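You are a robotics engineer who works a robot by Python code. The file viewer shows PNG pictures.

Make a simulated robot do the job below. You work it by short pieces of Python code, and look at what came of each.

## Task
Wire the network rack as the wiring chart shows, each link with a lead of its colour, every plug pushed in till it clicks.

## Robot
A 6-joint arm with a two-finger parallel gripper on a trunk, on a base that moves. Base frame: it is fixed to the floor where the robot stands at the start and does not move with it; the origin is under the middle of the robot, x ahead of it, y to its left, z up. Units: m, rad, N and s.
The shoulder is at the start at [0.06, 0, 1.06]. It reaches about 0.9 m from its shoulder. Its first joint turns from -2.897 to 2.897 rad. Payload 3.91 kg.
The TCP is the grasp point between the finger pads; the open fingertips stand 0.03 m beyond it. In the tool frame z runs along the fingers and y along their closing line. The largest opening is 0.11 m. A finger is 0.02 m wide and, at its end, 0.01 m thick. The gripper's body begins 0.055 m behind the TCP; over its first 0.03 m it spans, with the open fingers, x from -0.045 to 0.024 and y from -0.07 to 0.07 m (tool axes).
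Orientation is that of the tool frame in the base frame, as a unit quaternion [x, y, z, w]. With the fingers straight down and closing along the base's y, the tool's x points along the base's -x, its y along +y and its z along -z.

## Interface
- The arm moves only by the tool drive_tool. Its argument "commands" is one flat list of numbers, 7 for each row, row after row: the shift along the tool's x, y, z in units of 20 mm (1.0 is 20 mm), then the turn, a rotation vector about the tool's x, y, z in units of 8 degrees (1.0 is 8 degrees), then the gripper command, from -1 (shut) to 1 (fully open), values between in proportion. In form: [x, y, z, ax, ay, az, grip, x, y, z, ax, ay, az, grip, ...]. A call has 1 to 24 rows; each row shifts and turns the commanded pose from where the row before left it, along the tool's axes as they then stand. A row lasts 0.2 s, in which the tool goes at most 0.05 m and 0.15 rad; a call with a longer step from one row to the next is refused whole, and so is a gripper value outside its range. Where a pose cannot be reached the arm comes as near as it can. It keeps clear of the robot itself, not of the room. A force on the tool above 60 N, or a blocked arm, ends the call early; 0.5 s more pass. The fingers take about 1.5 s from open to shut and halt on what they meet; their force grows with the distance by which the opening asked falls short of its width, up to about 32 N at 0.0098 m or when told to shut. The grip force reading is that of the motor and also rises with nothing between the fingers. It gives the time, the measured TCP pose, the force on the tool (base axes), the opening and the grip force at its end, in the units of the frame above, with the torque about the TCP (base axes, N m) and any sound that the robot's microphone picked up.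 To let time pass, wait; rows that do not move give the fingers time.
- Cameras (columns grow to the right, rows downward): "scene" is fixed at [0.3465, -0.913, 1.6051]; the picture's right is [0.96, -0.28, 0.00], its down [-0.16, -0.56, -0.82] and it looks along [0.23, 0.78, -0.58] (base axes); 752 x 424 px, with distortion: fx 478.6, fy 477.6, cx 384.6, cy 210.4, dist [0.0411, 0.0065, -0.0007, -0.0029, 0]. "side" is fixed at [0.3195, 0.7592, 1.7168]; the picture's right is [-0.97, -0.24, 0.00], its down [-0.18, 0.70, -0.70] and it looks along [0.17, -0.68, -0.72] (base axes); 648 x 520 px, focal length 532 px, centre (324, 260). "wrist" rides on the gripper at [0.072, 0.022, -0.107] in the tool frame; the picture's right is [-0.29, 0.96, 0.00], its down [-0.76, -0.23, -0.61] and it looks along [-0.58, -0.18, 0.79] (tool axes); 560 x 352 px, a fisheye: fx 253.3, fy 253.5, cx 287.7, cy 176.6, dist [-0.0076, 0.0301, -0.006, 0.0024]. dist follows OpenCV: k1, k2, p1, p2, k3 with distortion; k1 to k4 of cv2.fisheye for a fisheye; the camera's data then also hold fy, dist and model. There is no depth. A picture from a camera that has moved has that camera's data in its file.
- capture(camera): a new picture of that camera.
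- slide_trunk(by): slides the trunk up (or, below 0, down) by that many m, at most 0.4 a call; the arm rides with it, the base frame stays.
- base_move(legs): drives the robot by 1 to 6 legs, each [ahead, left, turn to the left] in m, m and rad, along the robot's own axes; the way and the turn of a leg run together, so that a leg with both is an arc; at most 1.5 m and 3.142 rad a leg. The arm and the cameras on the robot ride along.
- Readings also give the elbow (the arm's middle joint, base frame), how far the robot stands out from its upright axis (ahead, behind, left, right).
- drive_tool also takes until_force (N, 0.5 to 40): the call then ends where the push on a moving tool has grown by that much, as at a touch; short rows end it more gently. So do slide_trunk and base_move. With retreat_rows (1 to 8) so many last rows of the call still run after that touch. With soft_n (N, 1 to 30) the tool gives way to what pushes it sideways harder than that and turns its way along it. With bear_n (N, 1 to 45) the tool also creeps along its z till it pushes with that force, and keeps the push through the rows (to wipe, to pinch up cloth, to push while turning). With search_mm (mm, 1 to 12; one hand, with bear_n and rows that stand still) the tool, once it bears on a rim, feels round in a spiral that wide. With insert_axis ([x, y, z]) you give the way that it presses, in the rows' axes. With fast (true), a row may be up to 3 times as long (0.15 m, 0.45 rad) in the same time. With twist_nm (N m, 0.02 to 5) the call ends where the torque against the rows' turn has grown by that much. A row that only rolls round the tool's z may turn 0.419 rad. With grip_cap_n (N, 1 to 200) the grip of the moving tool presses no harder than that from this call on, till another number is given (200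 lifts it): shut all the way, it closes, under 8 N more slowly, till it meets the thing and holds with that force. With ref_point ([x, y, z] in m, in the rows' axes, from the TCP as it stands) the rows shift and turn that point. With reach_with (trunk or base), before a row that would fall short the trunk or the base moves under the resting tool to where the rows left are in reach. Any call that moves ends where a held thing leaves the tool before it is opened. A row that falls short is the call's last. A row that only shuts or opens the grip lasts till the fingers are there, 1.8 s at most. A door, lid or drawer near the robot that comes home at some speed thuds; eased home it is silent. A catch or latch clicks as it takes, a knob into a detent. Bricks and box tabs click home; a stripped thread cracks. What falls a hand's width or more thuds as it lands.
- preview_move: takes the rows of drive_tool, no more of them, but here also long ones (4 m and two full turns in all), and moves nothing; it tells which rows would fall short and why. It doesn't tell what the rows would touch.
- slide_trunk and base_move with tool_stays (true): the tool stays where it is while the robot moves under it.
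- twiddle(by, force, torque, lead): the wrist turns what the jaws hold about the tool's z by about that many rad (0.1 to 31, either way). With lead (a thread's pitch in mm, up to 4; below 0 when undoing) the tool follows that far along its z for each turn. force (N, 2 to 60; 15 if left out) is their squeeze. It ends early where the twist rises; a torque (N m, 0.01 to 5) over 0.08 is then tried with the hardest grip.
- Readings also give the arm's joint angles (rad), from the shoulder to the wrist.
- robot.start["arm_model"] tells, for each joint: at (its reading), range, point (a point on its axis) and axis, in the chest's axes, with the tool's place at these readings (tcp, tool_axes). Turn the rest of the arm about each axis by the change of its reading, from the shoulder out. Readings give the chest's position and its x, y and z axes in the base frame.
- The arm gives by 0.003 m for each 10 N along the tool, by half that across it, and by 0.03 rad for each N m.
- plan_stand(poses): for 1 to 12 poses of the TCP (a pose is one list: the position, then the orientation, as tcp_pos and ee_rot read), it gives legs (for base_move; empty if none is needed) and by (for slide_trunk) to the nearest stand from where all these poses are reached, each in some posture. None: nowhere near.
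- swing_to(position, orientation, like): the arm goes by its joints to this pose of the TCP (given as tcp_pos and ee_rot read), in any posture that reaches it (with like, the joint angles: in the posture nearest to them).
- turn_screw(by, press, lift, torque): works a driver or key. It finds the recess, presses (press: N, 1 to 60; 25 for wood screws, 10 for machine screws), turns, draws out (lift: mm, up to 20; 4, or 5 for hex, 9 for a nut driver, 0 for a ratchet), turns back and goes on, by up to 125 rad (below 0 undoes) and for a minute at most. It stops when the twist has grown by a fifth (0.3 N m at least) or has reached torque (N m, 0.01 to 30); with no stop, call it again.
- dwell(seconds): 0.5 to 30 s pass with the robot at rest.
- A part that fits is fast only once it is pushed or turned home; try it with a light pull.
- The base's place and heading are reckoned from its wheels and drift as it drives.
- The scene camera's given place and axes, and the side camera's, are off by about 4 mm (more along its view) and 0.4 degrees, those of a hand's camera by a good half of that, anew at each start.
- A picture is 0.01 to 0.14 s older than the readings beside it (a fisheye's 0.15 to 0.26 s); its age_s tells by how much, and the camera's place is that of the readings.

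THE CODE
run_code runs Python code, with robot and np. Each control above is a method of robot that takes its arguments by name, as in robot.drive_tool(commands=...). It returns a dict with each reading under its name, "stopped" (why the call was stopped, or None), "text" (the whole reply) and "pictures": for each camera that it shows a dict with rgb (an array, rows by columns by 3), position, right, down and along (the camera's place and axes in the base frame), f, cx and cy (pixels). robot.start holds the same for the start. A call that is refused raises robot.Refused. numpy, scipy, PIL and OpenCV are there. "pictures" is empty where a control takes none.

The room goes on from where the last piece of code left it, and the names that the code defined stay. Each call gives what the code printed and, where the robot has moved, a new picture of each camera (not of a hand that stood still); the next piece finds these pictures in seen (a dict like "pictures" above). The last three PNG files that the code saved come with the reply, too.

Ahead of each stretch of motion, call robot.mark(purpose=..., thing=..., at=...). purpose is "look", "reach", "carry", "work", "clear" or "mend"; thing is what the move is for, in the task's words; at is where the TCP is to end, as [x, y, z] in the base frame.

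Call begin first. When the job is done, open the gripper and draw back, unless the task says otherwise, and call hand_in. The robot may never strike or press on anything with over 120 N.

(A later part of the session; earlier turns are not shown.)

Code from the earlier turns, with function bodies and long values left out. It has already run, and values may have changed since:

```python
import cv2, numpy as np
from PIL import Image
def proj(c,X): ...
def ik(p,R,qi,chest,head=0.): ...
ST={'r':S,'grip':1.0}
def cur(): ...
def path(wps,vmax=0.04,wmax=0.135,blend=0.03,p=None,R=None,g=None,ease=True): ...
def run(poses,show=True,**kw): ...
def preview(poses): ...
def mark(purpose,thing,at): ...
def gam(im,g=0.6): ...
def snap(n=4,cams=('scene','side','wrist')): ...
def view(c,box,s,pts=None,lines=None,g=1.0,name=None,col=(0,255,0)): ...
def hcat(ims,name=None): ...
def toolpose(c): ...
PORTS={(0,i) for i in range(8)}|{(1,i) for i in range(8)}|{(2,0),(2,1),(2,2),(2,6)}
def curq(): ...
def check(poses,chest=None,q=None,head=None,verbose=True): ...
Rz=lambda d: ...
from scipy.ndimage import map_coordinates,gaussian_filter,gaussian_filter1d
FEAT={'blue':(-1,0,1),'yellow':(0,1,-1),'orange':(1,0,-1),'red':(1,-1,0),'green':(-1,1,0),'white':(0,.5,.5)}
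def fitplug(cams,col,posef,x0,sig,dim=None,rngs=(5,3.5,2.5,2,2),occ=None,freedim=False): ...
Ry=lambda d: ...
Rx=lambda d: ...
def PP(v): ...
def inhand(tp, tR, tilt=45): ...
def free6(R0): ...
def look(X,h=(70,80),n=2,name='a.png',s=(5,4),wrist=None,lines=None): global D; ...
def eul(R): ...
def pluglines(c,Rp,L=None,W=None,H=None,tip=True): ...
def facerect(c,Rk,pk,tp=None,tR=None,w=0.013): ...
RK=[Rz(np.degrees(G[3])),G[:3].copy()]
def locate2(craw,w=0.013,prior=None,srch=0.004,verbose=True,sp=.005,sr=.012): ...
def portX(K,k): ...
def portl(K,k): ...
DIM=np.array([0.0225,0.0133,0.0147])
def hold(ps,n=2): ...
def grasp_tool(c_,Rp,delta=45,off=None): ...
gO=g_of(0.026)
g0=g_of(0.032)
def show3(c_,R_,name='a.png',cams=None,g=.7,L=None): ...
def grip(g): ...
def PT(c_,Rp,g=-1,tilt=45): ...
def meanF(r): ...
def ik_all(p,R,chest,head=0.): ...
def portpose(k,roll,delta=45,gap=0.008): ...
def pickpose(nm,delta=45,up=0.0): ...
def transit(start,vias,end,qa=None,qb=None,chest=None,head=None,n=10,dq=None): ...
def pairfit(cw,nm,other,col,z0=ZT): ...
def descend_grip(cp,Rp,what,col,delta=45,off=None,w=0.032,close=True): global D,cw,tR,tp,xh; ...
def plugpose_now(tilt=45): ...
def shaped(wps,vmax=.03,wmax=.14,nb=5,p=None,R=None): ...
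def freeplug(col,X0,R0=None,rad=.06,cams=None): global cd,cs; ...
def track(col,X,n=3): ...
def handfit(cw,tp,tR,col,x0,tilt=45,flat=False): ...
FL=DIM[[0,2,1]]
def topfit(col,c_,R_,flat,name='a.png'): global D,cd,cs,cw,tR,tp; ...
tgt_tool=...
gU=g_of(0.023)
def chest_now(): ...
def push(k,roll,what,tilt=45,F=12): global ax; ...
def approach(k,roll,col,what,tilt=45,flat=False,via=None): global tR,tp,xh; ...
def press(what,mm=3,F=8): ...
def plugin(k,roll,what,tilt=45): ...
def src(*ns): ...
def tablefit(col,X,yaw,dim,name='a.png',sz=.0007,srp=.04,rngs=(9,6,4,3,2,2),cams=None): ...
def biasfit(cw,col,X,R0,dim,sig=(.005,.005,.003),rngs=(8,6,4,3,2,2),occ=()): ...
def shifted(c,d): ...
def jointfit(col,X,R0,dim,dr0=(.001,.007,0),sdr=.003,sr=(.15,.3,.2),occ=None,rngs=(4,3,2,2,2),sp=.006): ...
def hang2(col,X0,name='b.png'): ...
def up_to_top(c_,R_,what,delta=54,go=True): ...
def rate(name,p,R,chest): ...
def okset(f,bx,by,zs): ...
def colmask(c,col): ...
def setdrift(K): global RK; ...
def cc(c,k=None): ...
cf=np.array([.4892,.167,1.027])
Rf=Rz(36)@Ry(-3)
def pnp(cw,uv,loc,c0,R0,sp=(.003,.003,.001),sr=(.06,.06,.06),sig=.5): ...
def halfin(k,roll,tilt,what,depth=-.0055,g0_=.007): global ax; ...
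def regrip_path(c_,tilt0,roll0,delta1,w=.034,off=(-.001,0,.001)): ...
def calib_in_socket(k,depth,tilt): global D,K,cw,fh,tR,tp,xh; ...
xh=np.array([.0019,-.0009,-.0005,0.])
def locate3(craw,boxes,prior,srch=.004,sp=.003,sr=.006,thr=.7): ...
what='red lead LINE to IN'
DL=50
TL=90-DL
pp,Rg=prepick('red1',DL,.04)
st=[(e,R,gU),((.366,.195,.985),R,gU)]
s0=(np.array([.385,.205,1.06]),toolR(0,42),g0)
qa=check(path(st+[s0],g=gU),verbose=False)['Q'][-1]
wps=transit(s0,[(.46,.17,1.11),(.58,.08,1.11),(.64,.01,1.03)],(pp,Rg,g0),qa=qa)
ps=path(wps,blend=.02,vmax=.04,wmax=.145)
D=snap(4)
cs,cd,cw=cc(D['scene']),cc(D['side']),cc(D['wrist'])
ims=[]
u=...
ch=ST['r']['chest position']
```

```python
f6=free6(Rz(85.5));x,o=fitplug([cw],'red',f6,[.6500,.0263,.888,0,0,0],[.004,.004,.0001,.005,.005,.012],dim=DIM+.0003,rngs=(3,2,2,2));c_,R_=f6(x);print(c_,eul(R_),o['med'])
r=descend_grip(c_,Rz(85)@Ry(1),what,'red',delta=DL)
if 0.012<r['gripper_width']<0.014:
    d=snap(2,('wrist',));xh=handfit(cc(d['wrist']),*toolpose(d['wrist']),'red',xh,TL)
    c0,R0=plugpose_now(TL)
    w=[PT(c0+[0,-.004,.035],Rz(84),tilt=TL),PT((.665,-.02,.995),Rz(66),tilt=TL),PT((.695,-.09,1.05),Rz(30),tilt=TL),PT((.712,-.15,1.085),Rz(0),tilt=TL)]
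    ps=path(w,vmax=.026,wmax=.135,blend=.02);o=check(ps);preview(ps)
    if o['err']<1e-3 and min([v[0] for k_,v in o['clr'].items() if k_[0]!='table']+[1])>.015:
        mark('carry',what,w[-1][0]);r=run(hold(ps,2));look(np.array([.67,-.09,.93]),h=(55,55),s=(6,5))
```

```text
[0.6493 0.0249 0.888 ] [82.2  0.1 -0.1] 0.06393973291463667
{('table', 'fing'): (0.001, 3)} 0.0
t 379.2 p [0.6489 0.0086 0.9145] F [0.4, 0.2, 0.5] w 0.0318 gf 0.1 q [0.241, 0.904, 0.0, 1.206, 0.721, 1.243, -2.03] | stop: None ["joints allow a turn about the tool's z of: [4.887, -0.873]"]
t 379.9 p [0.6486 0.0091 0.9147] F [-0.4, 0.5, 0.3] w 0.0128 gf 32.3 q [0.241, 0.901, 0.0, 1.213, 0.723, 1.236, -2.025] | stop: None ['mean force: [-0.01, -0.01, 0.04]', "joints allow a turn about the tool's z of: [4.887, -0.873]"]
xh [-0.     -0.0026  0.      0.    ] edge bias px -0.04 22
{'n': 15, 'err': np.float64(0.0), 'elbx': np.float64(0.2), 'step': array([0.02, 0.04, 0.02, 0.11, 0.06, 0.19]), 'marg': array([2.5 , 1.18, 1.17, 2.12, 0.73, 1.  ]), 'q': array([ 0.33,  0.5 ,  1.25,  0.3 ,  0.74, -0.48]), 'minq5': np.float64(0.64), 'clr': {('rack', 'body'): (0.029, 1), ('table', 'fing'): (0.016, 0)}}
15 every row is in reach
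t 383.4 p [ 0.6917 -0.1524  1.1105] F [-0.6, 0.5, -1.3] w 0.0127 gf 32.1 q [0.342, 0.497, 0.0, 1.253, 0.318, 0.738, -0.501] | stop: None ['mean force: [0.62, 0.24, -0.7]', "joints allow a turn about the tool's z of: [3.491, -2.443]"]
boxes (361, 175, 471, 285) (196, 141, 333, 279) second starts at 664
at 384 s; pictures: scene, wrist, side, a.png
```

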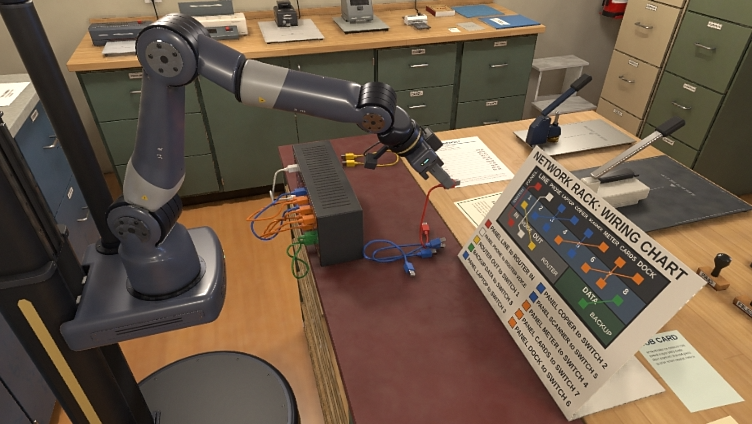

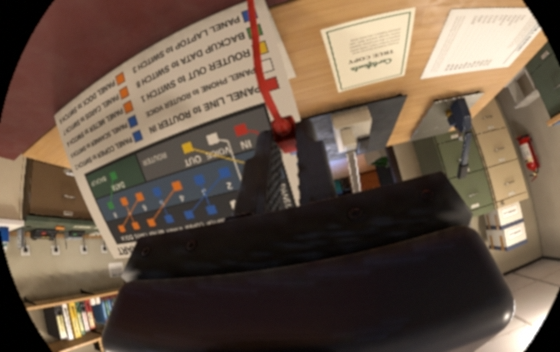

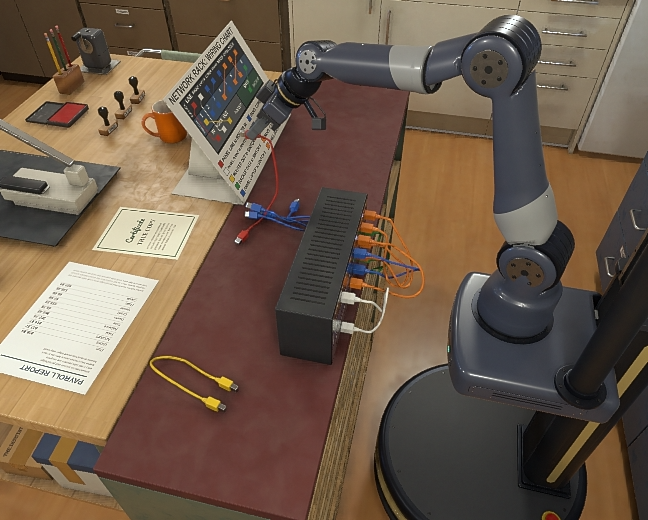

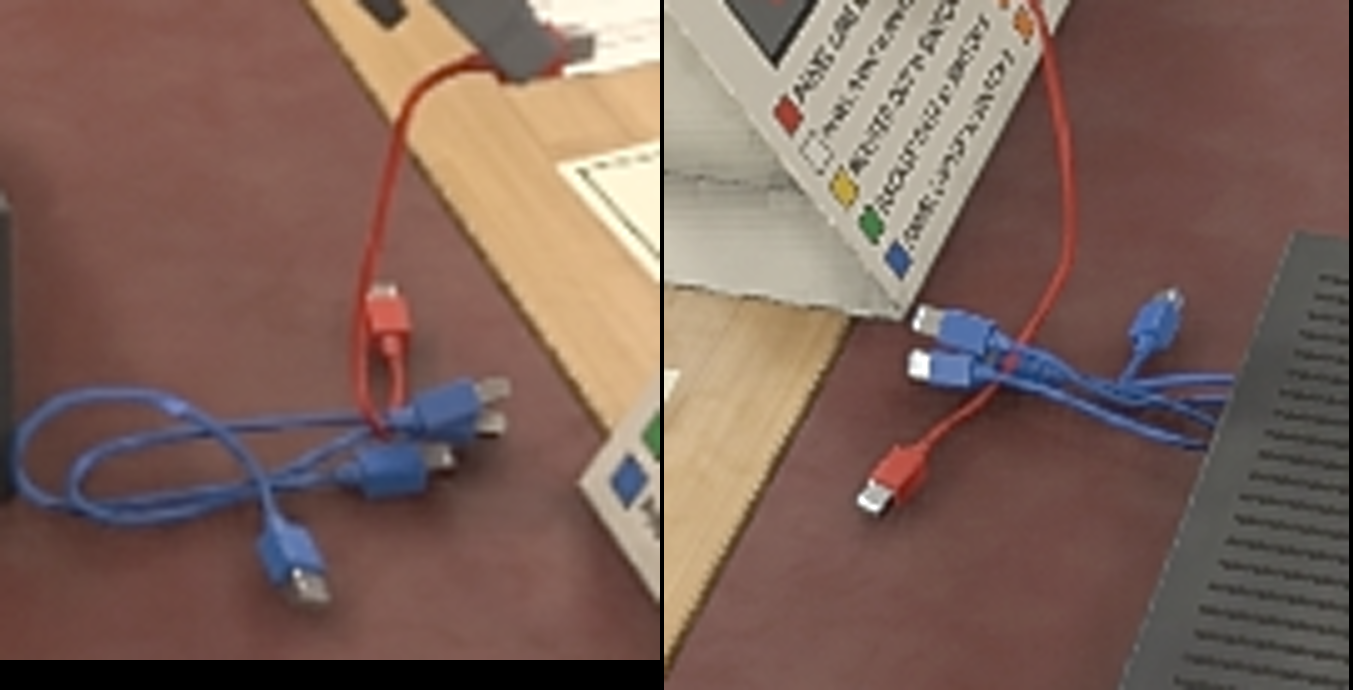

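```python
w=[PT((.728,-.095,1.11),Rz(4),tilt=TL),PT((.76,-.045,1.15),Rz(6),tilt=TL),PT((.762,-.02,1.185),Rz(4),tilt=TL),PT((.76,-.015,1.23),Rz(0),tilt=TL)]
ps=path(w,vmax=.02,wmax=.1,blend=.02);o=check(ps)
mark('carry',what,w[-1][0]);r=run(hold(ps,3));look(np.array([.67,-.07,.95]),h=(55,55),s=(6,5),n=1)
```

```text
{'n': 13, 'err': np.float64(0.0), 'elbx': np.float64(0.2), 'step': array([0.03, 0.02, 0.06, 0.03, 0.06, 0.05]), 'marg': array([2.54, 1.5 , 0.7 , 2.56, 0.85, 2.52]), 'q': array([ 0.04,  0.56,  0.73,  0.02,  1.15, -0.03]), 'minq5': np.float64(0.65), 'clr': {}}
t 386.9 p [ 0.7452 -0.0137  1.2557] F [0.4, 0.6, -0.8] w 0.0127 gf 32.1 q [0.042, 0.571, 0.0, 0.712, 0.017, 1.164, -0.026] | stop: None ['mean force: [-0.04, -0.15, -0.48]', "joints allow a turn about the tool's z of: [2.967, -2.967]"]
boxes (359, 163, 469, 273) (192, 140, 329, 278) second starts at 664
at 387 s; pictures: scene, wrist, side, a.png
```

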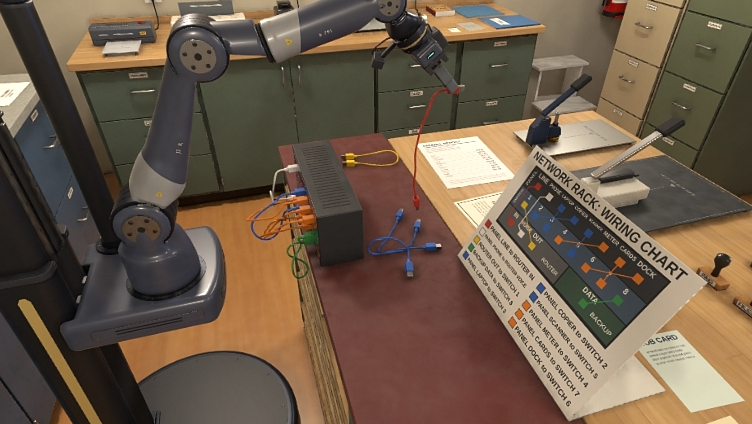

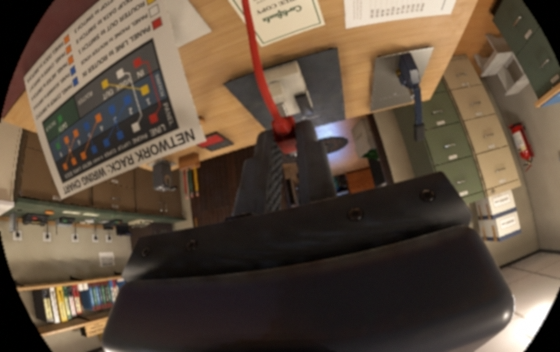

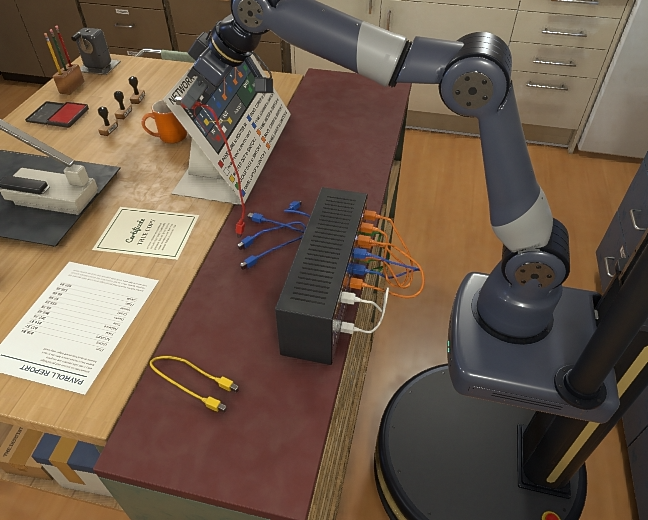

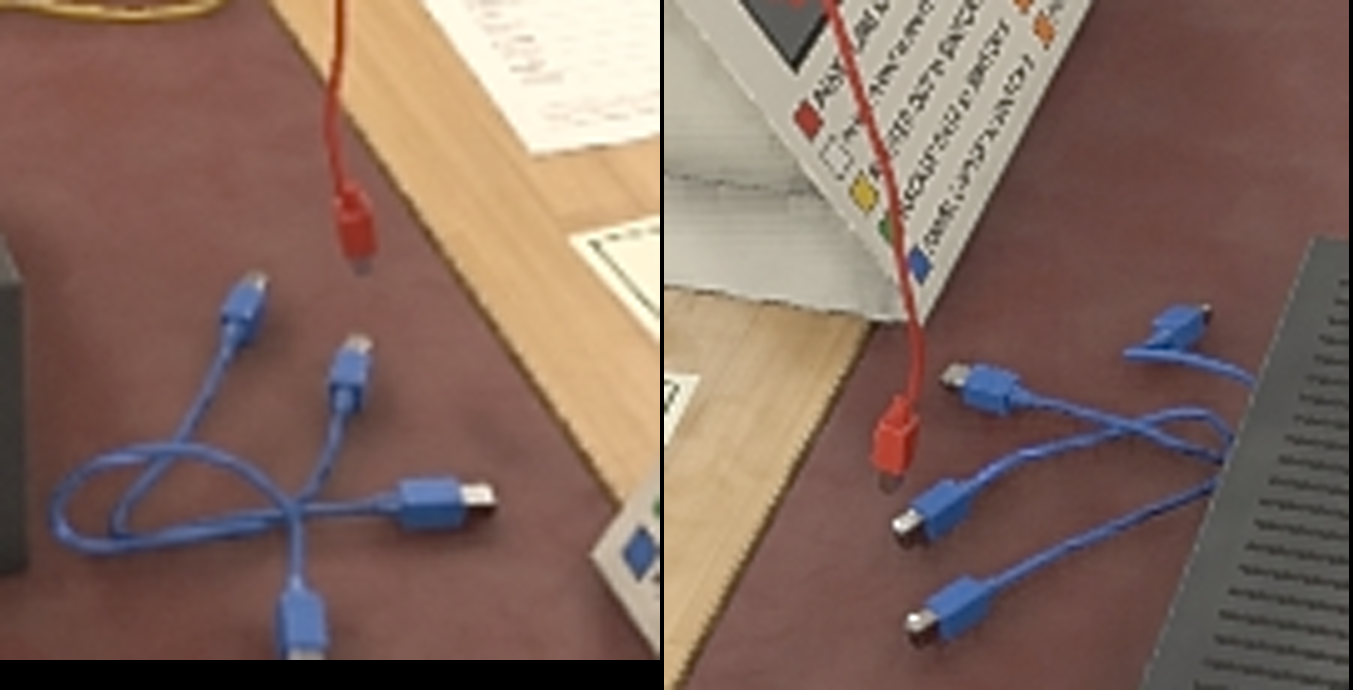

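```python
w=[PT((.72,.035,1.305),Rx(-28),tilt=TL),PT((.65,.11,1.345),Rx(-62),tilt=TL),PT((.578,.176,1.336),Rx(-90),tilt=TL)]
ps=shaped(w,vmax=.03,wmax=.135);o=check(ps);preview(ps)
mark('carry',what,w[-1][0]);r=run(ps)
track('red',(.528,.165,1.065),3);Xh=hang2('red',(.528,.165,1.065))
```

```text
{'n': 16, 'err': np.float64(0.0), 'elbx': np.float64(0.155), 'step': array([0.08, 0.01, 0.07, 0.15, 0.05, 0.01]), 'marg': array([2.03, 1.49, 0.63, 1.29, 0.29, 2.97]), 'q': array([-0.84,  0.48,  1.07, -1.57,  1.72, -0.02]), 'minq5': np.float64(1.08), 'clr': {}}
16 every row is in reach
t 394.4 p [0.5574 0.2017 1.3384] F [0.1, -0.3, -1.2] w 0.0127 gf 31.4 q [-0.836, 0.471, 0.0, 1.077, -1.571, 1.723, -0.016] | stop: None ["joints allow a turn about the tool's z of: [2.967, -2.967]"]
394.9 [0.5301 0.159  1.0592] [0.2441 0.3625]
395.7 None None
396.4 [0.5326 0.1532 1.0595] [0.2294 0.3153]
Traceback (most recent call last):
  File "code162", line 4, in <module>
    track('red',(.528,.165,1.065),3);Xh=hang2('red',(.528,.165,1.065))
                                        ~~~~~^^^^^^^^^^^^^^^^^^^^^^^^^
  File "code118", line 9, in hang2
    c_,R_,o=fit6([cs,cd],col,X,Rz(a)@Ry(85),rngs=(4,3,2,2));sc_=o['med']*30-sum(o['n'])*.2
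            ~~~~^^^^^^^^^^^^^^^^^^^^^^^^^^^^^^^^^^^^^^^^^^^
  File "code27", line 3, in fit6
    f6=free6(R0);x,o=fitplug(cams,col,f6,[*X,0,0,0],[sp]*3+[sr]*3,rngs=rngs,occ=occ);c_,R_=f6(x)
                                         ^^^^^^^^^^
TypeError: Value after * must be an iterable, not NoneType
at 397 s; pictures: scene, wrist, side
```

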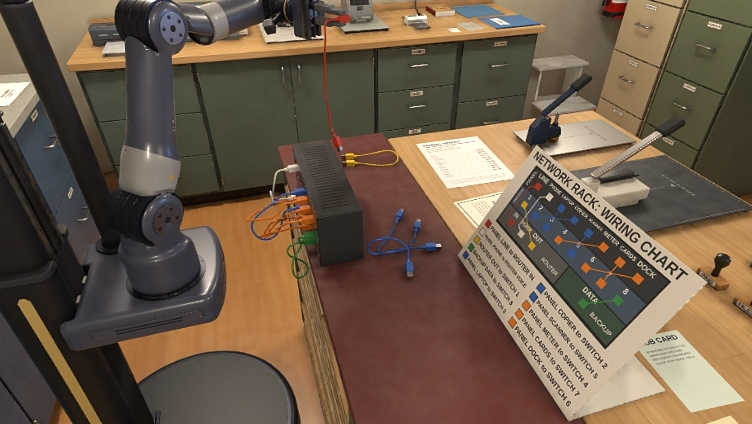

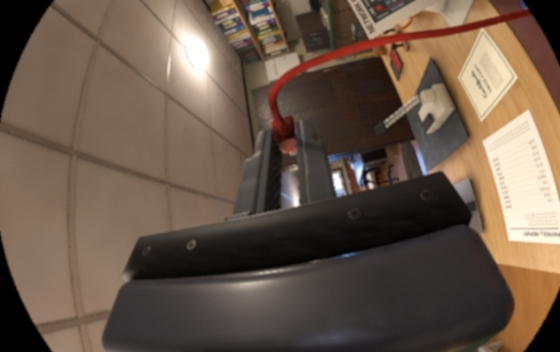

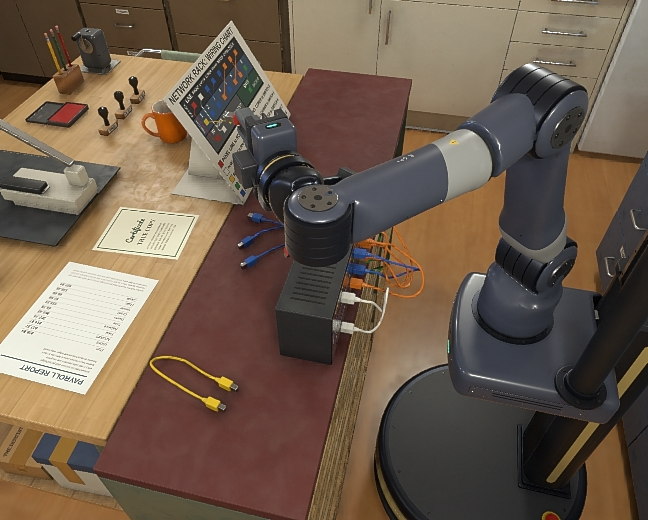

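```python
D=snap(2);cs,cd,cw=cc(D['scene']),cc(D['side']),cc(D['wrist']);X=np.array([.532,.156,1.0595])
u=proj(cs,X)[0];v=proj(cd,X)[0]
hcat([view(cs,(u[0]-16,u[1]-22,u[0]+16,u[1]+18),14,g=.7),view(cd,(v[0]-16,v[1]-22,v[0]+16,v[1]+18),14,g=.7),view(cs,(290,5,370,165),3.5,g=.7)],'a.png')
```

```text
at 398 s; pictures: a.png
```

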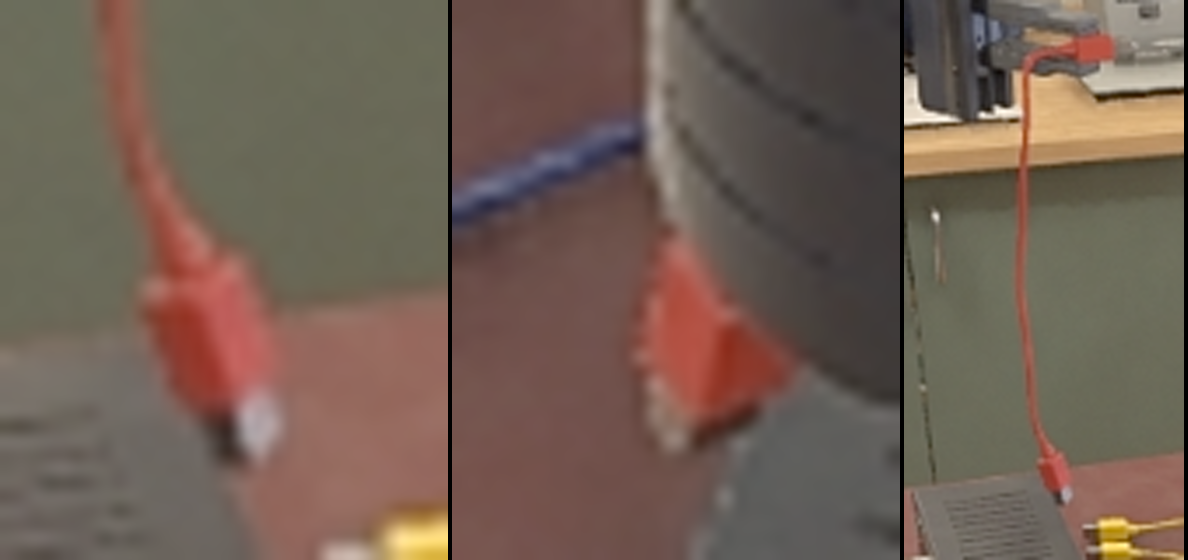

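```python
c0,R0=plugpose_now(TL);print(c0);y=c0[1];Rr=Rx(-90);yl=portX(RK,(0,0))[1]
w0=[PT((.566,y,1.330),Rr,tilt=TL),PT((.565,y,1.308),Rr,tilt=TL)]
w=[PT((.553,y,1.265),Rr,tilt=TL),PT((.515,y+.003,1.19),Rr,tilt=TL),PT((.455,y+.012,1.125),Rr,tilt=TL),PT((.408,yl+.002,1.075),Rr,tilt=TL),PT((.398,yl+.002,1.010),RK[0]@Rr,tilt=TL)]
ps=path(w0,vmax=.0055,ease=False,blend=.003)+path(w,vmax=.026,wmax=.13,blend=.02,p=w0[-1][0],R=w0[-1][1],ease=True);o=check(ps);preview(ps);print(len(ps))
mark('carry',what,w[-1][0]);r=run(hold(ps,3))
look(np.array([.45,.16,1.02]),h=(60,55),s=(5,4))
K=locate2(D['wrist'],w=.0128)
```

```text
[0.5757 0.1774 1.3369]
{'n': 22, 'err': np.float64(0.0), 'elbx': np.float64(0.133), 'step': array([0.04, 0.05, 0.07, 0.05, 0.03, 0.07]), 'marg': array([1.64, 1.28, 0.89, 1.29, 0.09, 1.97]), 'q': array([-1.22,  0.78,  1.76, -1.14,  1.85,  1.03]), 'minq5': np.float64(1.63), 'clr': {}}
22 every row is in reach
22
t 403.5 p [0.3792 0.2208 1.0127] F [0.0, 0.0, 0.2] w 0.0127 gf 32.0 q [-1.216, 0.768, 0.0, 1.768, -1.14, 1.854, 1.021] | stop: None ['mean force: [0.09, -0.02, -0.35]', "joints allow a turn about the tool's z of: [1.92, -4.014]"]
t 403.8 p [0.3792 0.2209 1.0127] F [0.8, -0.4, -0.4] w 0.0127 gf 31.5 q [-1.216, 0.768, 0.0, 1.768, -1.14, 1.854, 1.021] | stop: None ['mean force: [-0.1, -0.24, 0.12]', "joints allow a turn about the tool's z of: [1.92, -4.014]"]
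boxes (242, 101, 362, 211) (258, 215, 408, 352) second starts at 604
patches 12 shift [ 0.001   0.0005 -0.0016] rot [ 0.0004 -0.003  -0.0088] med px 0.09
at 404 s; pictures: scene, wrist, side, a.png
```

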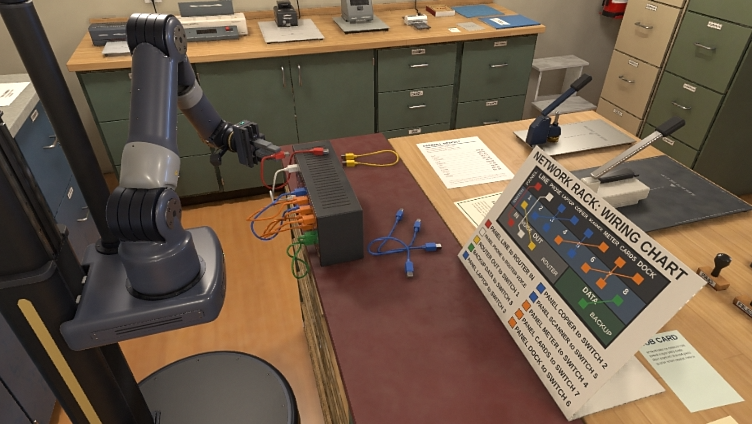

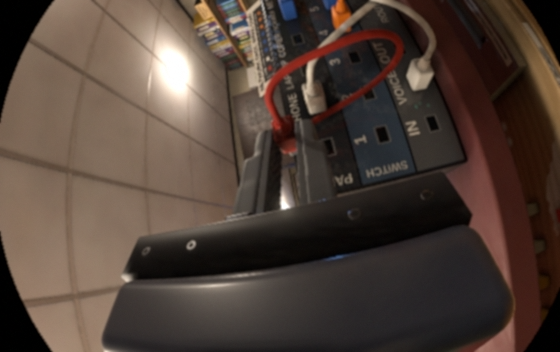

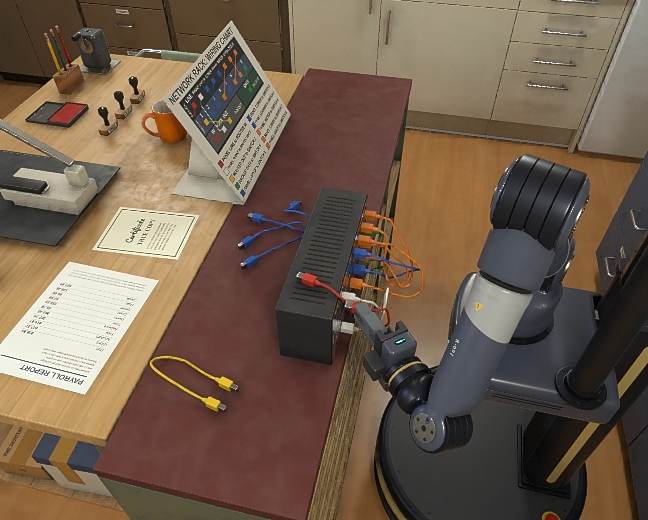

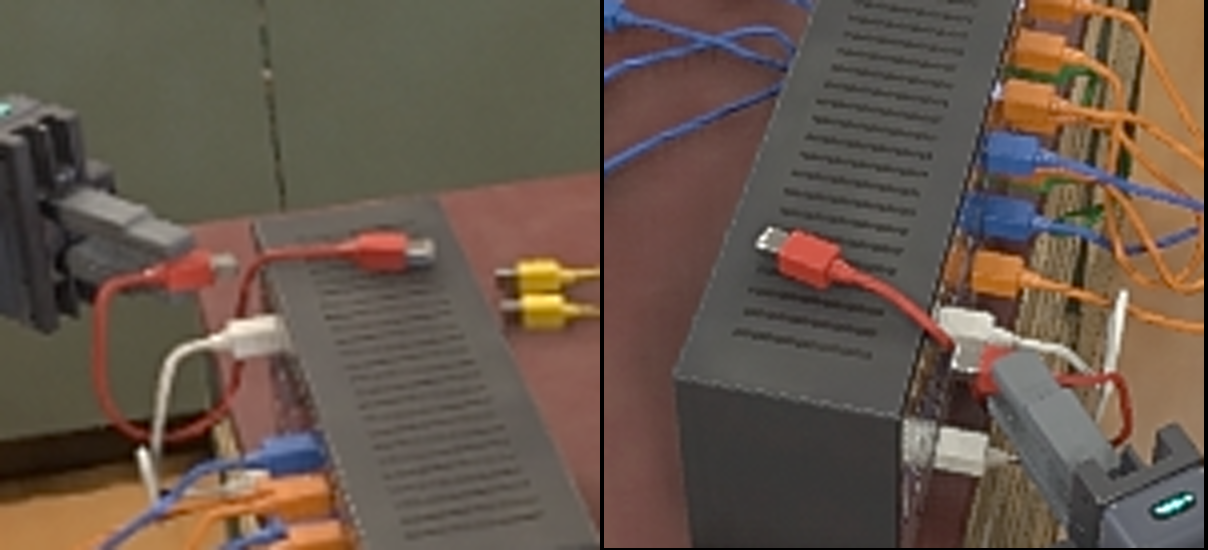

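```python
D=snap(4);cs,cd,cw=cc(D['scene']),cc(D['side']),cc(D['wrist']);tp,tR=toolpose(D['wrist'])
def hullpts(cams,col,xr,yr,zr,st=.002):
    G=np.stack(np.meshgrid(np.arange(*xr,st),np.arange(*yr,st),np.arange(*zr,st),indexing='ij'),-1).reshape(-1,3);S=[]
    for c in cams:
        F=c['rgb'].astype(float);F=(F[...,0]+5)/(F[...,1]+5) if col=='red' else F@np.array(FEAT[col],float)
        u=proj(c,G);S.append(map_coordinates(F,[u[:,1],u[:,0]],order=1,cval=0))
    return G,np.array(S)
G,S=hullpts([cs,cw,cd],'red',(.36,.45),(.13,.23),(.90,1.03),.0015)
for z in np.arange(.92,1.03,.012):
    m=(abs(G[:,2]-z)<.001)&(G[:,0]>.40);sc=np.minimum(S[0],2.2)+np.minimum(S[1],2.6)+np.minimum(S[2],2.2);i=np.where(m)[0][sc[m].argmax()];print(G[i].round(3),S[:,i].round(1))
print(portX(K,(0,0)),portX(K,(0,1)))
hcat([view(cw,(240,20,420,190),4,g=.6,lines=[portl(K,k_) for k_ in PORTS]),view(cd,(325,275,385,335),11,g=.7)],'a.png')
cf,Rf=freeplug('red',(.495,.16,1.027));show3(cf,Rf,'c.png',cams=(cs,cd),L=[np.array([cf,cf])],g=.8)
```

```text
[0.414 0.13  0.919] [1.7 2.2 2.3]
[0.411 0.162 0.933] [1.4 2.9 1.6]
[0.402 0.174 0.943] [2.2 2.9 1.2]
[0.41  0.174 0.955] [2.4 2.6 1.4]
[0.414 0.177 0.967] [2.2 2.8 2. ]
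[0.408 0.138 0.979] [2.3 2.7 1.7]
[0.413 0.136 0.991] [2.1 3.2 2.2]
[0.404 0.145 1.005] [1.3 3.  2.1]
[0.404 0.189 1.017] [3.  2.6 2.2]
[0.45  0.177 1.027] [1.7 2.4 2. ]
[0.439  0.1989 0.9876] [0.4398 0.1609 0.9876]
not found
Traceback (most recent call last):
  File "code165", line 13, in <module>
    cf,Rf=freeplug('red',(.495,.16,1.027));show3(cf,Rf,'c.png',cams=(cs,cd),L=[np.array([cf,cf])],g=.8)
                                           ~~~~~^^^^^^^^^^^^^^^^^^^^^^^^^^^^^^^^^^^^^^^^^^^^^^^^^^^^^^^
  File "code40", line 23, in show3
    ims.append(view(c,(u[0]-h,u[1]-h,u[0]+h,u[1]+h),s,g=g,lines=L or pluglines(c_,R_)))
               ~~~~^^^^^^^^^^^^^^^^^^^^^^^^^^^^^^^^^^^^^^^^^^^^^^^^^^^^^^^^^^^^^^^^^^^
  File "code7", line 7, in view
    x0,y0,x1,y1=[int(v) for v in box];H,W=c['rgb'].shape[:2]
                 ~~~^^^
ValueError: cannot convert float NaN to integer
at 404 s; pictures: a.png
```

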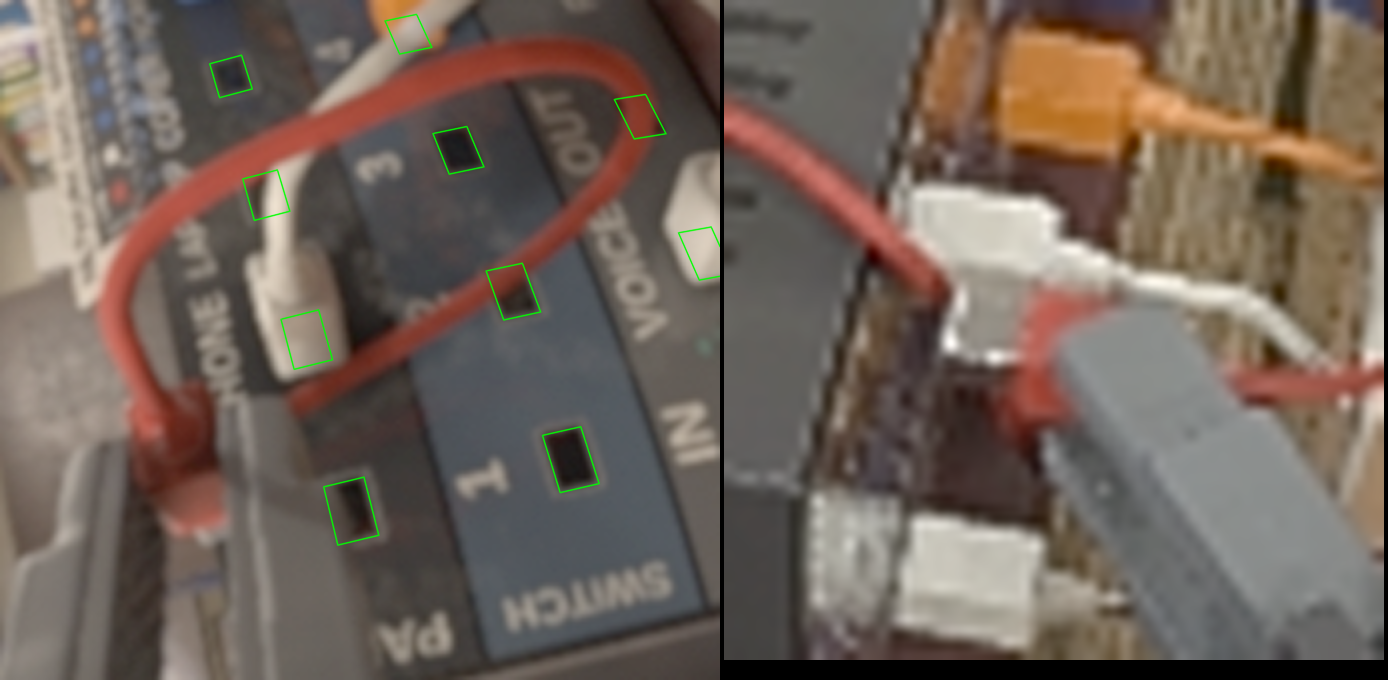

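```python
_cm2=colmask
def colmask(c,col):
    if col=='red':
        f=c['rgb'].astype(float);return (f[...,0]>f[...,1]*2.0)&(f[...,0]>f[...,2]*2.0)&(f[...,0]>105)
    return _cm2(c,col)
what1='red lead LINE to IN, plug into LINE'
e=approach((0,0),-90,'red',what1,TL,False,via=np.array([-.005,0,.005]))
if abs(e[1])<.003 and abs(e[2])<.003 and e[0]<-.003:
    ok=plugin((0,0),-90,what1,TL);print(ok)
    D=snap(4);cs,cd=cc(D['scene']),cc(D['side'])
    cf,Rf=freeplug('red',(.495,.16,1.027));show3(cf,Rf,'c.png',cams=(cs,cd),L=[np.array([cf,cf])],g=.8)
```

```text
xh [-0.     -0.0028 -0.0002  0.    ] edge bias px 0.25 21
t 405.3 p [0.3875 0.2245 0.9889] F [0.5, -0.7, -0.1] w 0.0127 gf 32.3 q [-1.199, 0.836, 0.0, 1.747, -1.145, 1.827, 1.073] | stop: None ['mean force: [-0.01, -0.03, -0.34]', "joints allow a turn about the tool's z of: [1.92, -4.014]"]
F [-0.01 -0.03 -0.34]
patches 9 shift [ 0.0022 -0.0003  0.0009] rot [-0.0008 -0.0061 -0.0059] med px 0.13
xh [-0.     -0.0027  0.      0.    ] edge bias px 0.42 18
tip-port [-0.0076  0.001  -0.0011] [ -0.   -0.1 -90. ]
t 407.8 p [0.4049 0.2252 0.989 ] F [-3.8, 1.8, 3.5] w 0.0127 gf 31.5 q [-1.157, 0.857, 0.0, 1.716, -1.187, 1.829, 1.052] | stop: stopped in row 9: the force on the tool changed by as much as was asked; the commanded pose now lies on the row's line, as far along as the tool got ["joints allow a turn about the tool's z of: [1.92, -4.014]", 'heard: snap', "stopped in row 9: the force on the tool changed by as much as was asked; the commanded pose now lies on the row's line, as far along as the tool got"]
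short of home 0.0036 [-0.1, -0.12, -0.1]
pull 0.0035 F [ 4.7  -1.32  5.56] moved [-0.0004 -0.0004  0.    ] [] None
True
free plug [0.4915 0.1661 1.0266] [-10.8  -0.3  -2.6] 0.11 [15, 25]
at 409 s; pictures: scene, wrist, side, b.png, c.png
```

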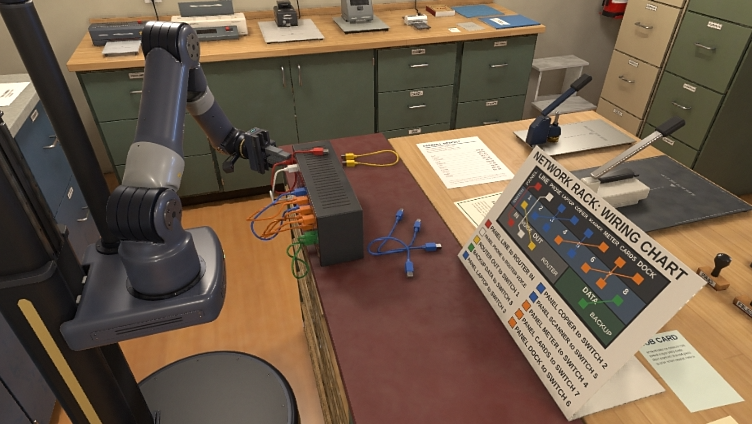

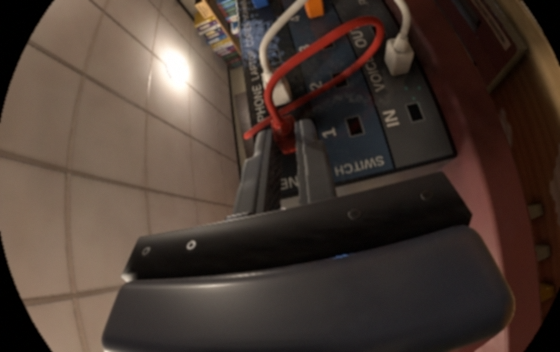

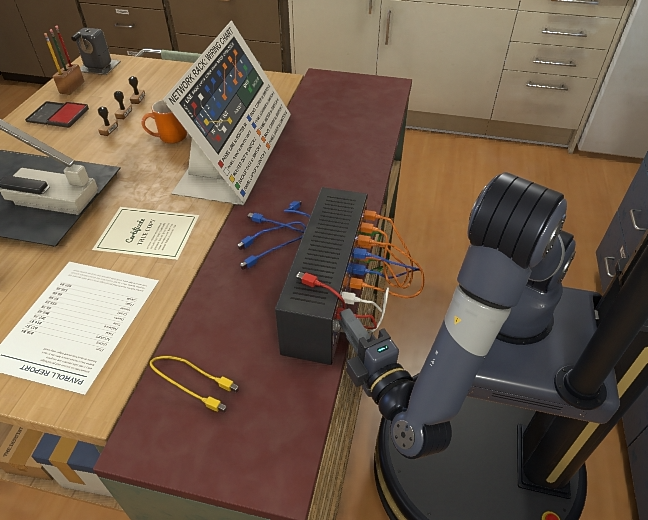

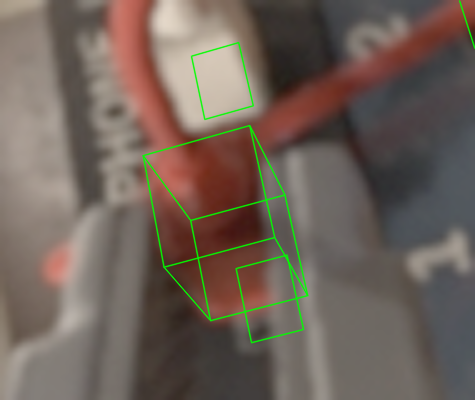

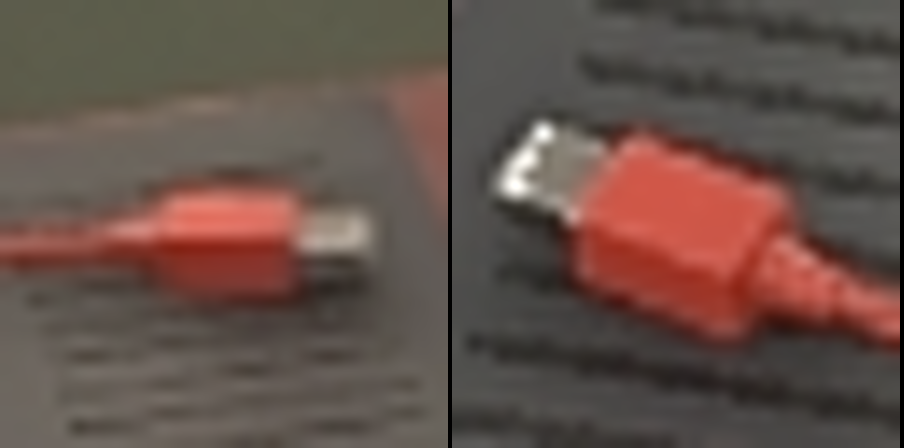

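```python
def rolled_to_top(cf,Rf,DL,what1,what,side=1,vias=None):
    p,R=cur();pg,Rg=grasp_tool(cf,Rf,DL,np.zeros(3));pre=pg+[0,0,.035]-Rf[:,0]*.008
    st=(p-R[:,2]*.035,R,gO);qa=ik(st[0],R,curq(),*chest_now())[0]
    wps=transit(st,vias or [(.385,st[0][1],1.05),((.385+pre[0])/2-.005,(st[0][1]+pre[1])/2,pre[2]+.008)],(pre,Rg,g0),qa=qa)
    ps=path(wps,g=gO,vmax=.03,wmax=.135,blend=.015);o=check(ps);preview(ps);o2=check([(pg+[0,0,.002],Rg,g0)],q=o['Q'][-1],verbose=False);print(o2['q'],o2['clr'])
    if o['err']<1e-3 and o['step'].max()<.45 and o['elbx']>-.022 and min(v[0] for v in o['clr'].values())>.012:
        mark('clear',what1,st[0]);grip(gO)
        mark('reach',what+', second plug',pg);r=run(hold(ps,3));return not r['stopped']
    print('NOT RUN');return False
DL=35;TL=90-DL;cf=np.array([.493,.166,1.0262]);Rf=Rz(-11)
if rolled_to_top(cf,Rf,DL,what1,what): c2,R2=topfit('red',cf,Rf,True)
```

```text
{'n': 15, 'err': np.float64(0.0), 'elbx': np.float64(0.057), 'step': array([0.09, 0.08, 0.03, 0.03, 0.11, 0.08]), 'marg': array([1.6 , 1.19, 0.64, 1.68, 0.16, 1.24]), 'q': array([-0.82,  0.08,  2.01, -1.18,  0.86,  1.77]), 'minq5': np.float64(0.77), 'clr': {('rack', 'fing'): (0.018, 0)}}
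15 every row is in reach
[-0.8   0.16  2.05 -1.29  0.8   1.91] {('rack', 'fing'): (0.003, 0)}
t 409.6 p [0.4045 0.2249 0.9888] F [0.2, -0.1, -0.4] w 0.0259 gf 0.0 q [-1.161, 0.852, 0.0, 1.724, -1.189, 1.82, 1.058] | stop: None ['mean force: [-0.07, -0.13, -0.54]', "joints allow a turn about the tool's z of: [1.92, -4.014]"]
t 413.3 p [0.458  0.172  1.0785] F [0.2, 0.5, -0.5] w 0.0319 gf 0.0 q [-0.815, 0.066, 0.0, 2.019, -1.171, 0.852, 1.765] | stop: None ['mean force: [0.24, -0.09, 0.24]', "joints allow a turn about the tool's z of: [1.222, -4.712]"]
top fit [0.4917 0.1679 1.0269] [-12.3   4.9   2.7] shift [-0.0013  0.0019  0.0007] 0.19 [52, 18, 16]
at 413 s; pictures: scene, wrist, side, a.png
```

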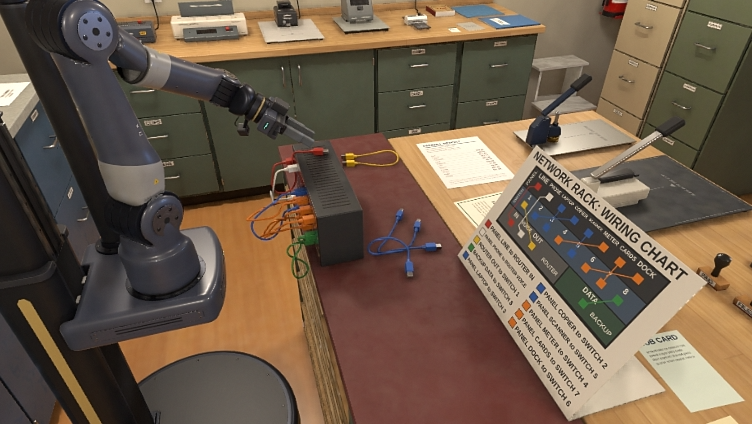

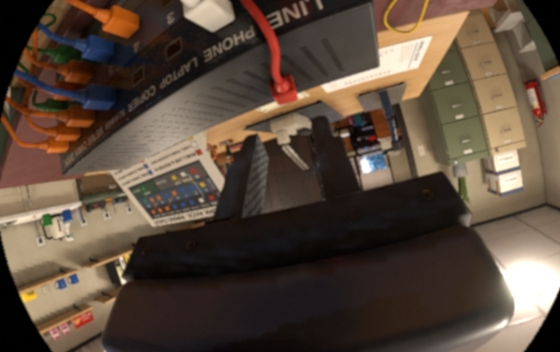

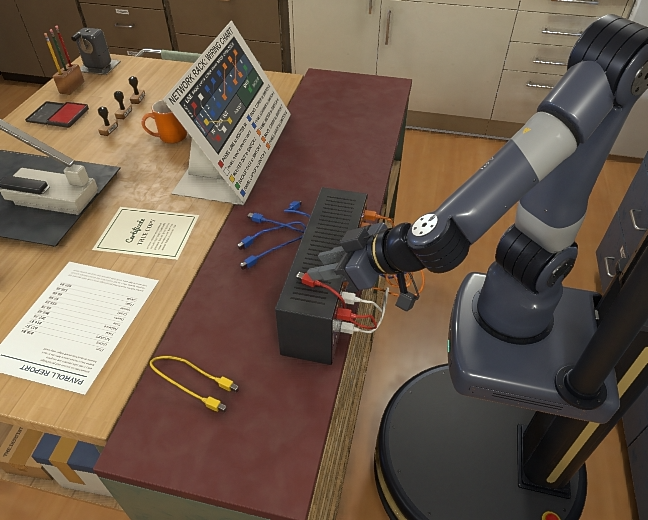

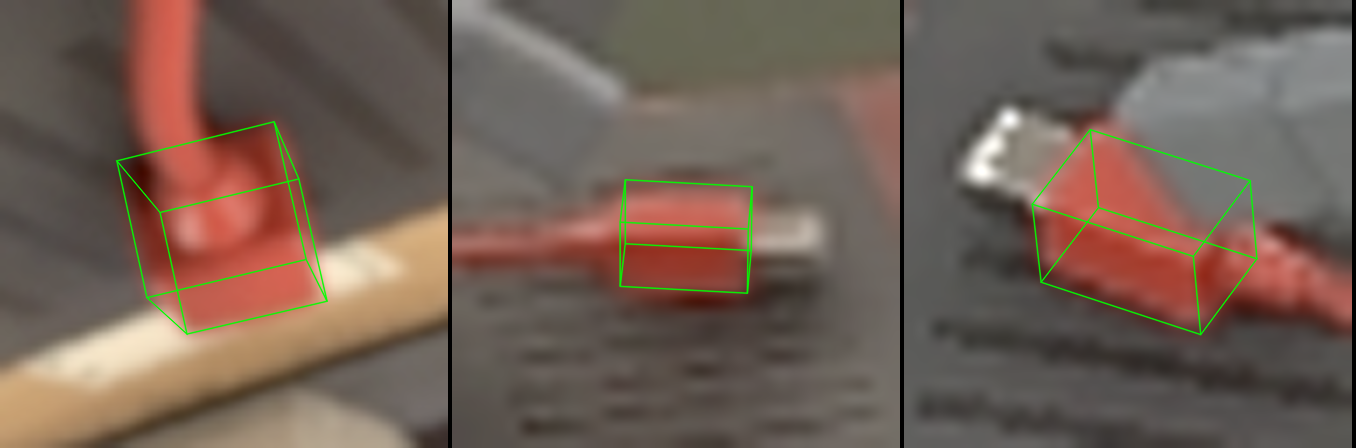

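```python
what2='red lead LINE to IN, plug into IN';k=(2,0)
r=descend_grip(np.array([.4922,.1678,1.0264]),Rz(-12),what2,'red',delta=DL,off=np.array([0,0,.0025]))
D=snap(3);cs,cd,cw=cc(D['scene']),cc(D['side']),cc(D['wrist']);tp,tR=toolpose(D['wrist'])
xh=handfit(cw,tp,tR,'red',xh,TL,True);c_,R_=inhand(tp,tR,TL)(xh);show3(c_,R_,'a.png',L=pluglines(c_,R_,*FL,tip=False),g=.7)
c0,R0=plugpose_now(TL);X=portX(K,k)
w=[PT(c0+[-.008,.004,.018],Rz(-10),tilt=TL),PT((.425,.205,1.045),Rz(-4),tilt=TL),PT((.388,.232,1.015),Rz(0),tilt=TL),PT((.386,.232,.955),K[0],tilt=TL),PT((.394,X[1]+.016,X[2]+.018),K[0],tilt=TL)]
ps=path(w,vmax=.024,wmax=.12,blend=.012);o=check(ps);preview(ps);print(check([(*tgt_tool(K,k,g_,0,xh,TL),-1) for g_ in(.007,-.015)],q=o['Q'][-1],verbose=False)['q'])
```

```text
{('rack', 'fing'): (0.004, 3)} 0.0
t 414.6 p [0.4688 0.1741 1.0455] F [0.2, 0.2, 0.5] w 0.0319 gf 0.0 q [-0.808, 0.168, 0.0, 2.035, -1.267, 0.824, 1.904] | stop: None ["joints allow a turn about the tool's z of: [1.047, -4.887]"]
t 415.3 p [0.4687 0.174  1.0451] F [0.7, -0.2, -0.5] w 0.0149 gf 31.6 q [-0.808, 0.168, 0.0, 2.037, -1.267, 0.824, 1.906] | stop: None ['mean force: [-0.04, 0.03, 0.0]', "joints allow a turn about the tool's z of: [1.047, -4.887]"]
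xh [-0.     -0.0029 -0.0003  0.    ] edge bias px 0.35 11
{'n': 12, 'err': np.float64(0.0), 'elbx': np.float64(0.053), 'step': array([0.07, 0.07, 0.03, 0.11, 0.03, 0.12]), 'marg': array([1.65, 1.51, 0.35, 1.22, 1.06, 0.42]), 'q': array([-1.16,  0.38,  2.3 , -1.64,  0.85,  2.58]), 'minq5': np.float64(0.73), 'clr': {('rack', 'fing'): (0.013, 0)}}
12 every row is in reach
[-0.98  0.46  2.3  -1.88  0.8   2.7 ]
at 415 s; pictures: scene, wrist, side, a.png
```

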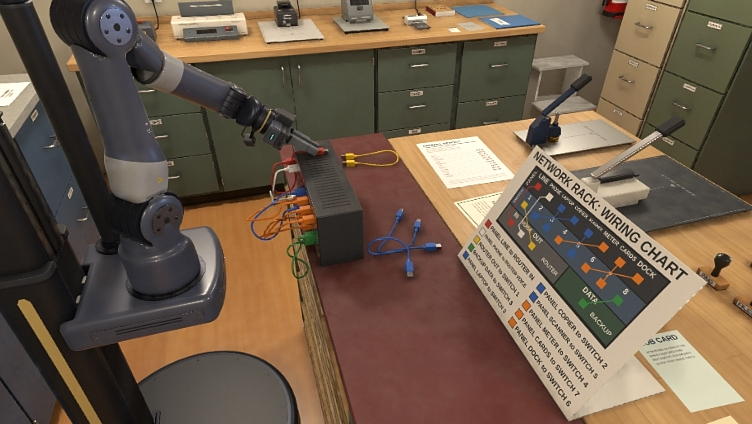

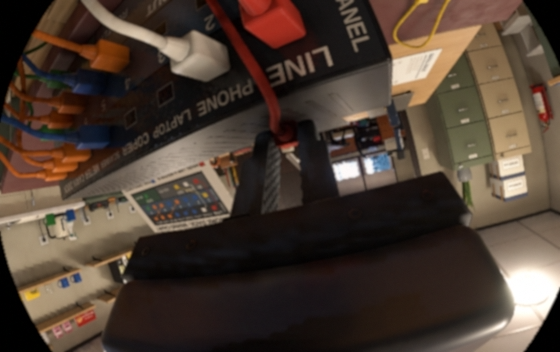

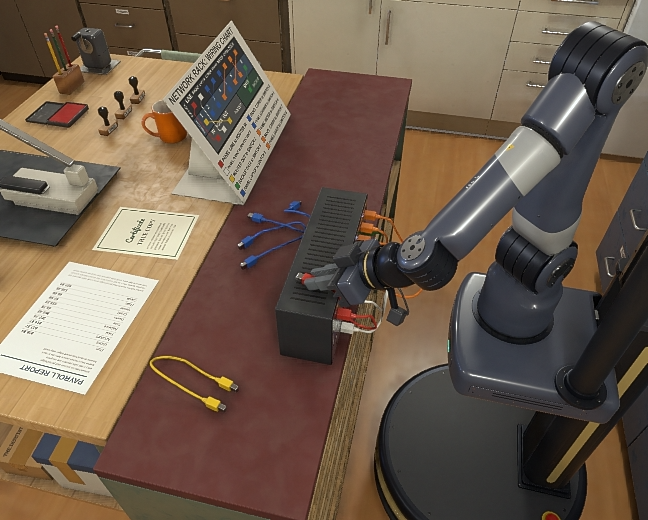

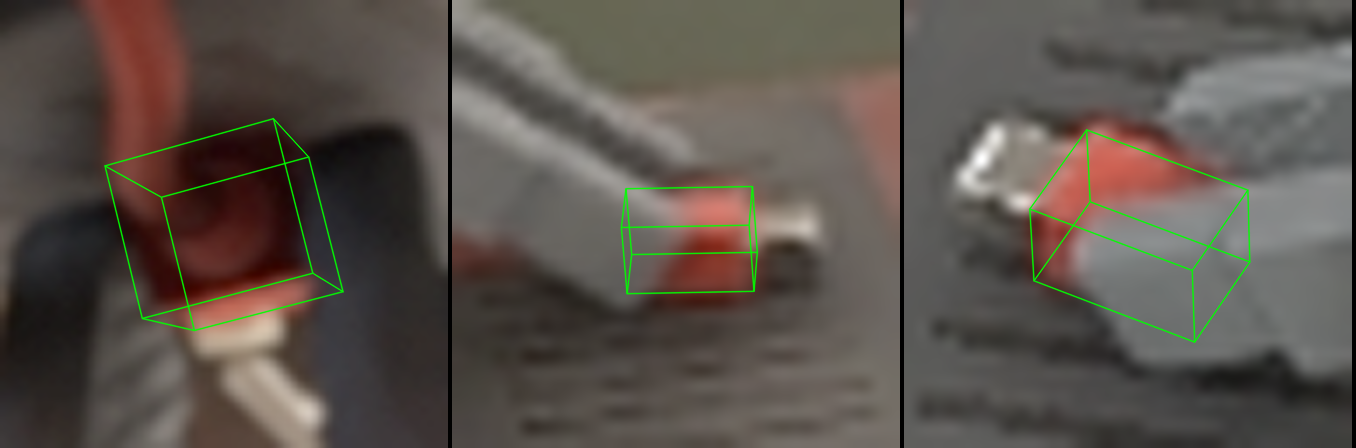

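```python
mark('carry',what2,w[-1][0]);r=run(hold(ps,3));print(meanF(r))
look(np.array([.40,.19,.95]),h=(50,45),s=(6,5));cw=cc(D['wrist']);tp,tR=toolpose(D['wrist'])
Kb=K;K=locate2(D['wrist'],w=.0147);print(K[1]-Kb[1])
im,m=facerect(cw,*K,tp,tR,.013);Image.fromarray(gam(im[:,:900],.6)).save('b.png')
```

```text
t 418.4 p [0.3677 0.215  0.9384] F [-0.3, 0.0, 0.1] w 0.0149 gf 32.0 q [-1.161, 0.394, 0.0, 2.302, -1.644, 0.859, 2.587] | stop: None ['mean force: [0.0, 0.1, -0.12]', "joints allow a turn about the tool's z of: [0.349, -5.585]"]
[ 0.    0.1  -0.12]
boxes (233, 132, 333, 222) (293, 271, 418, 384) second starts at 604
patches 5 shift [-0.0008  0.0023  0.0012] rot [ 0.0009 -0.0062  0.003 ] med px 0.13
[-0.0042  0.0025  0.0005]
at 418 s; pictures: scene, wrist, side, a.png, b.png
```

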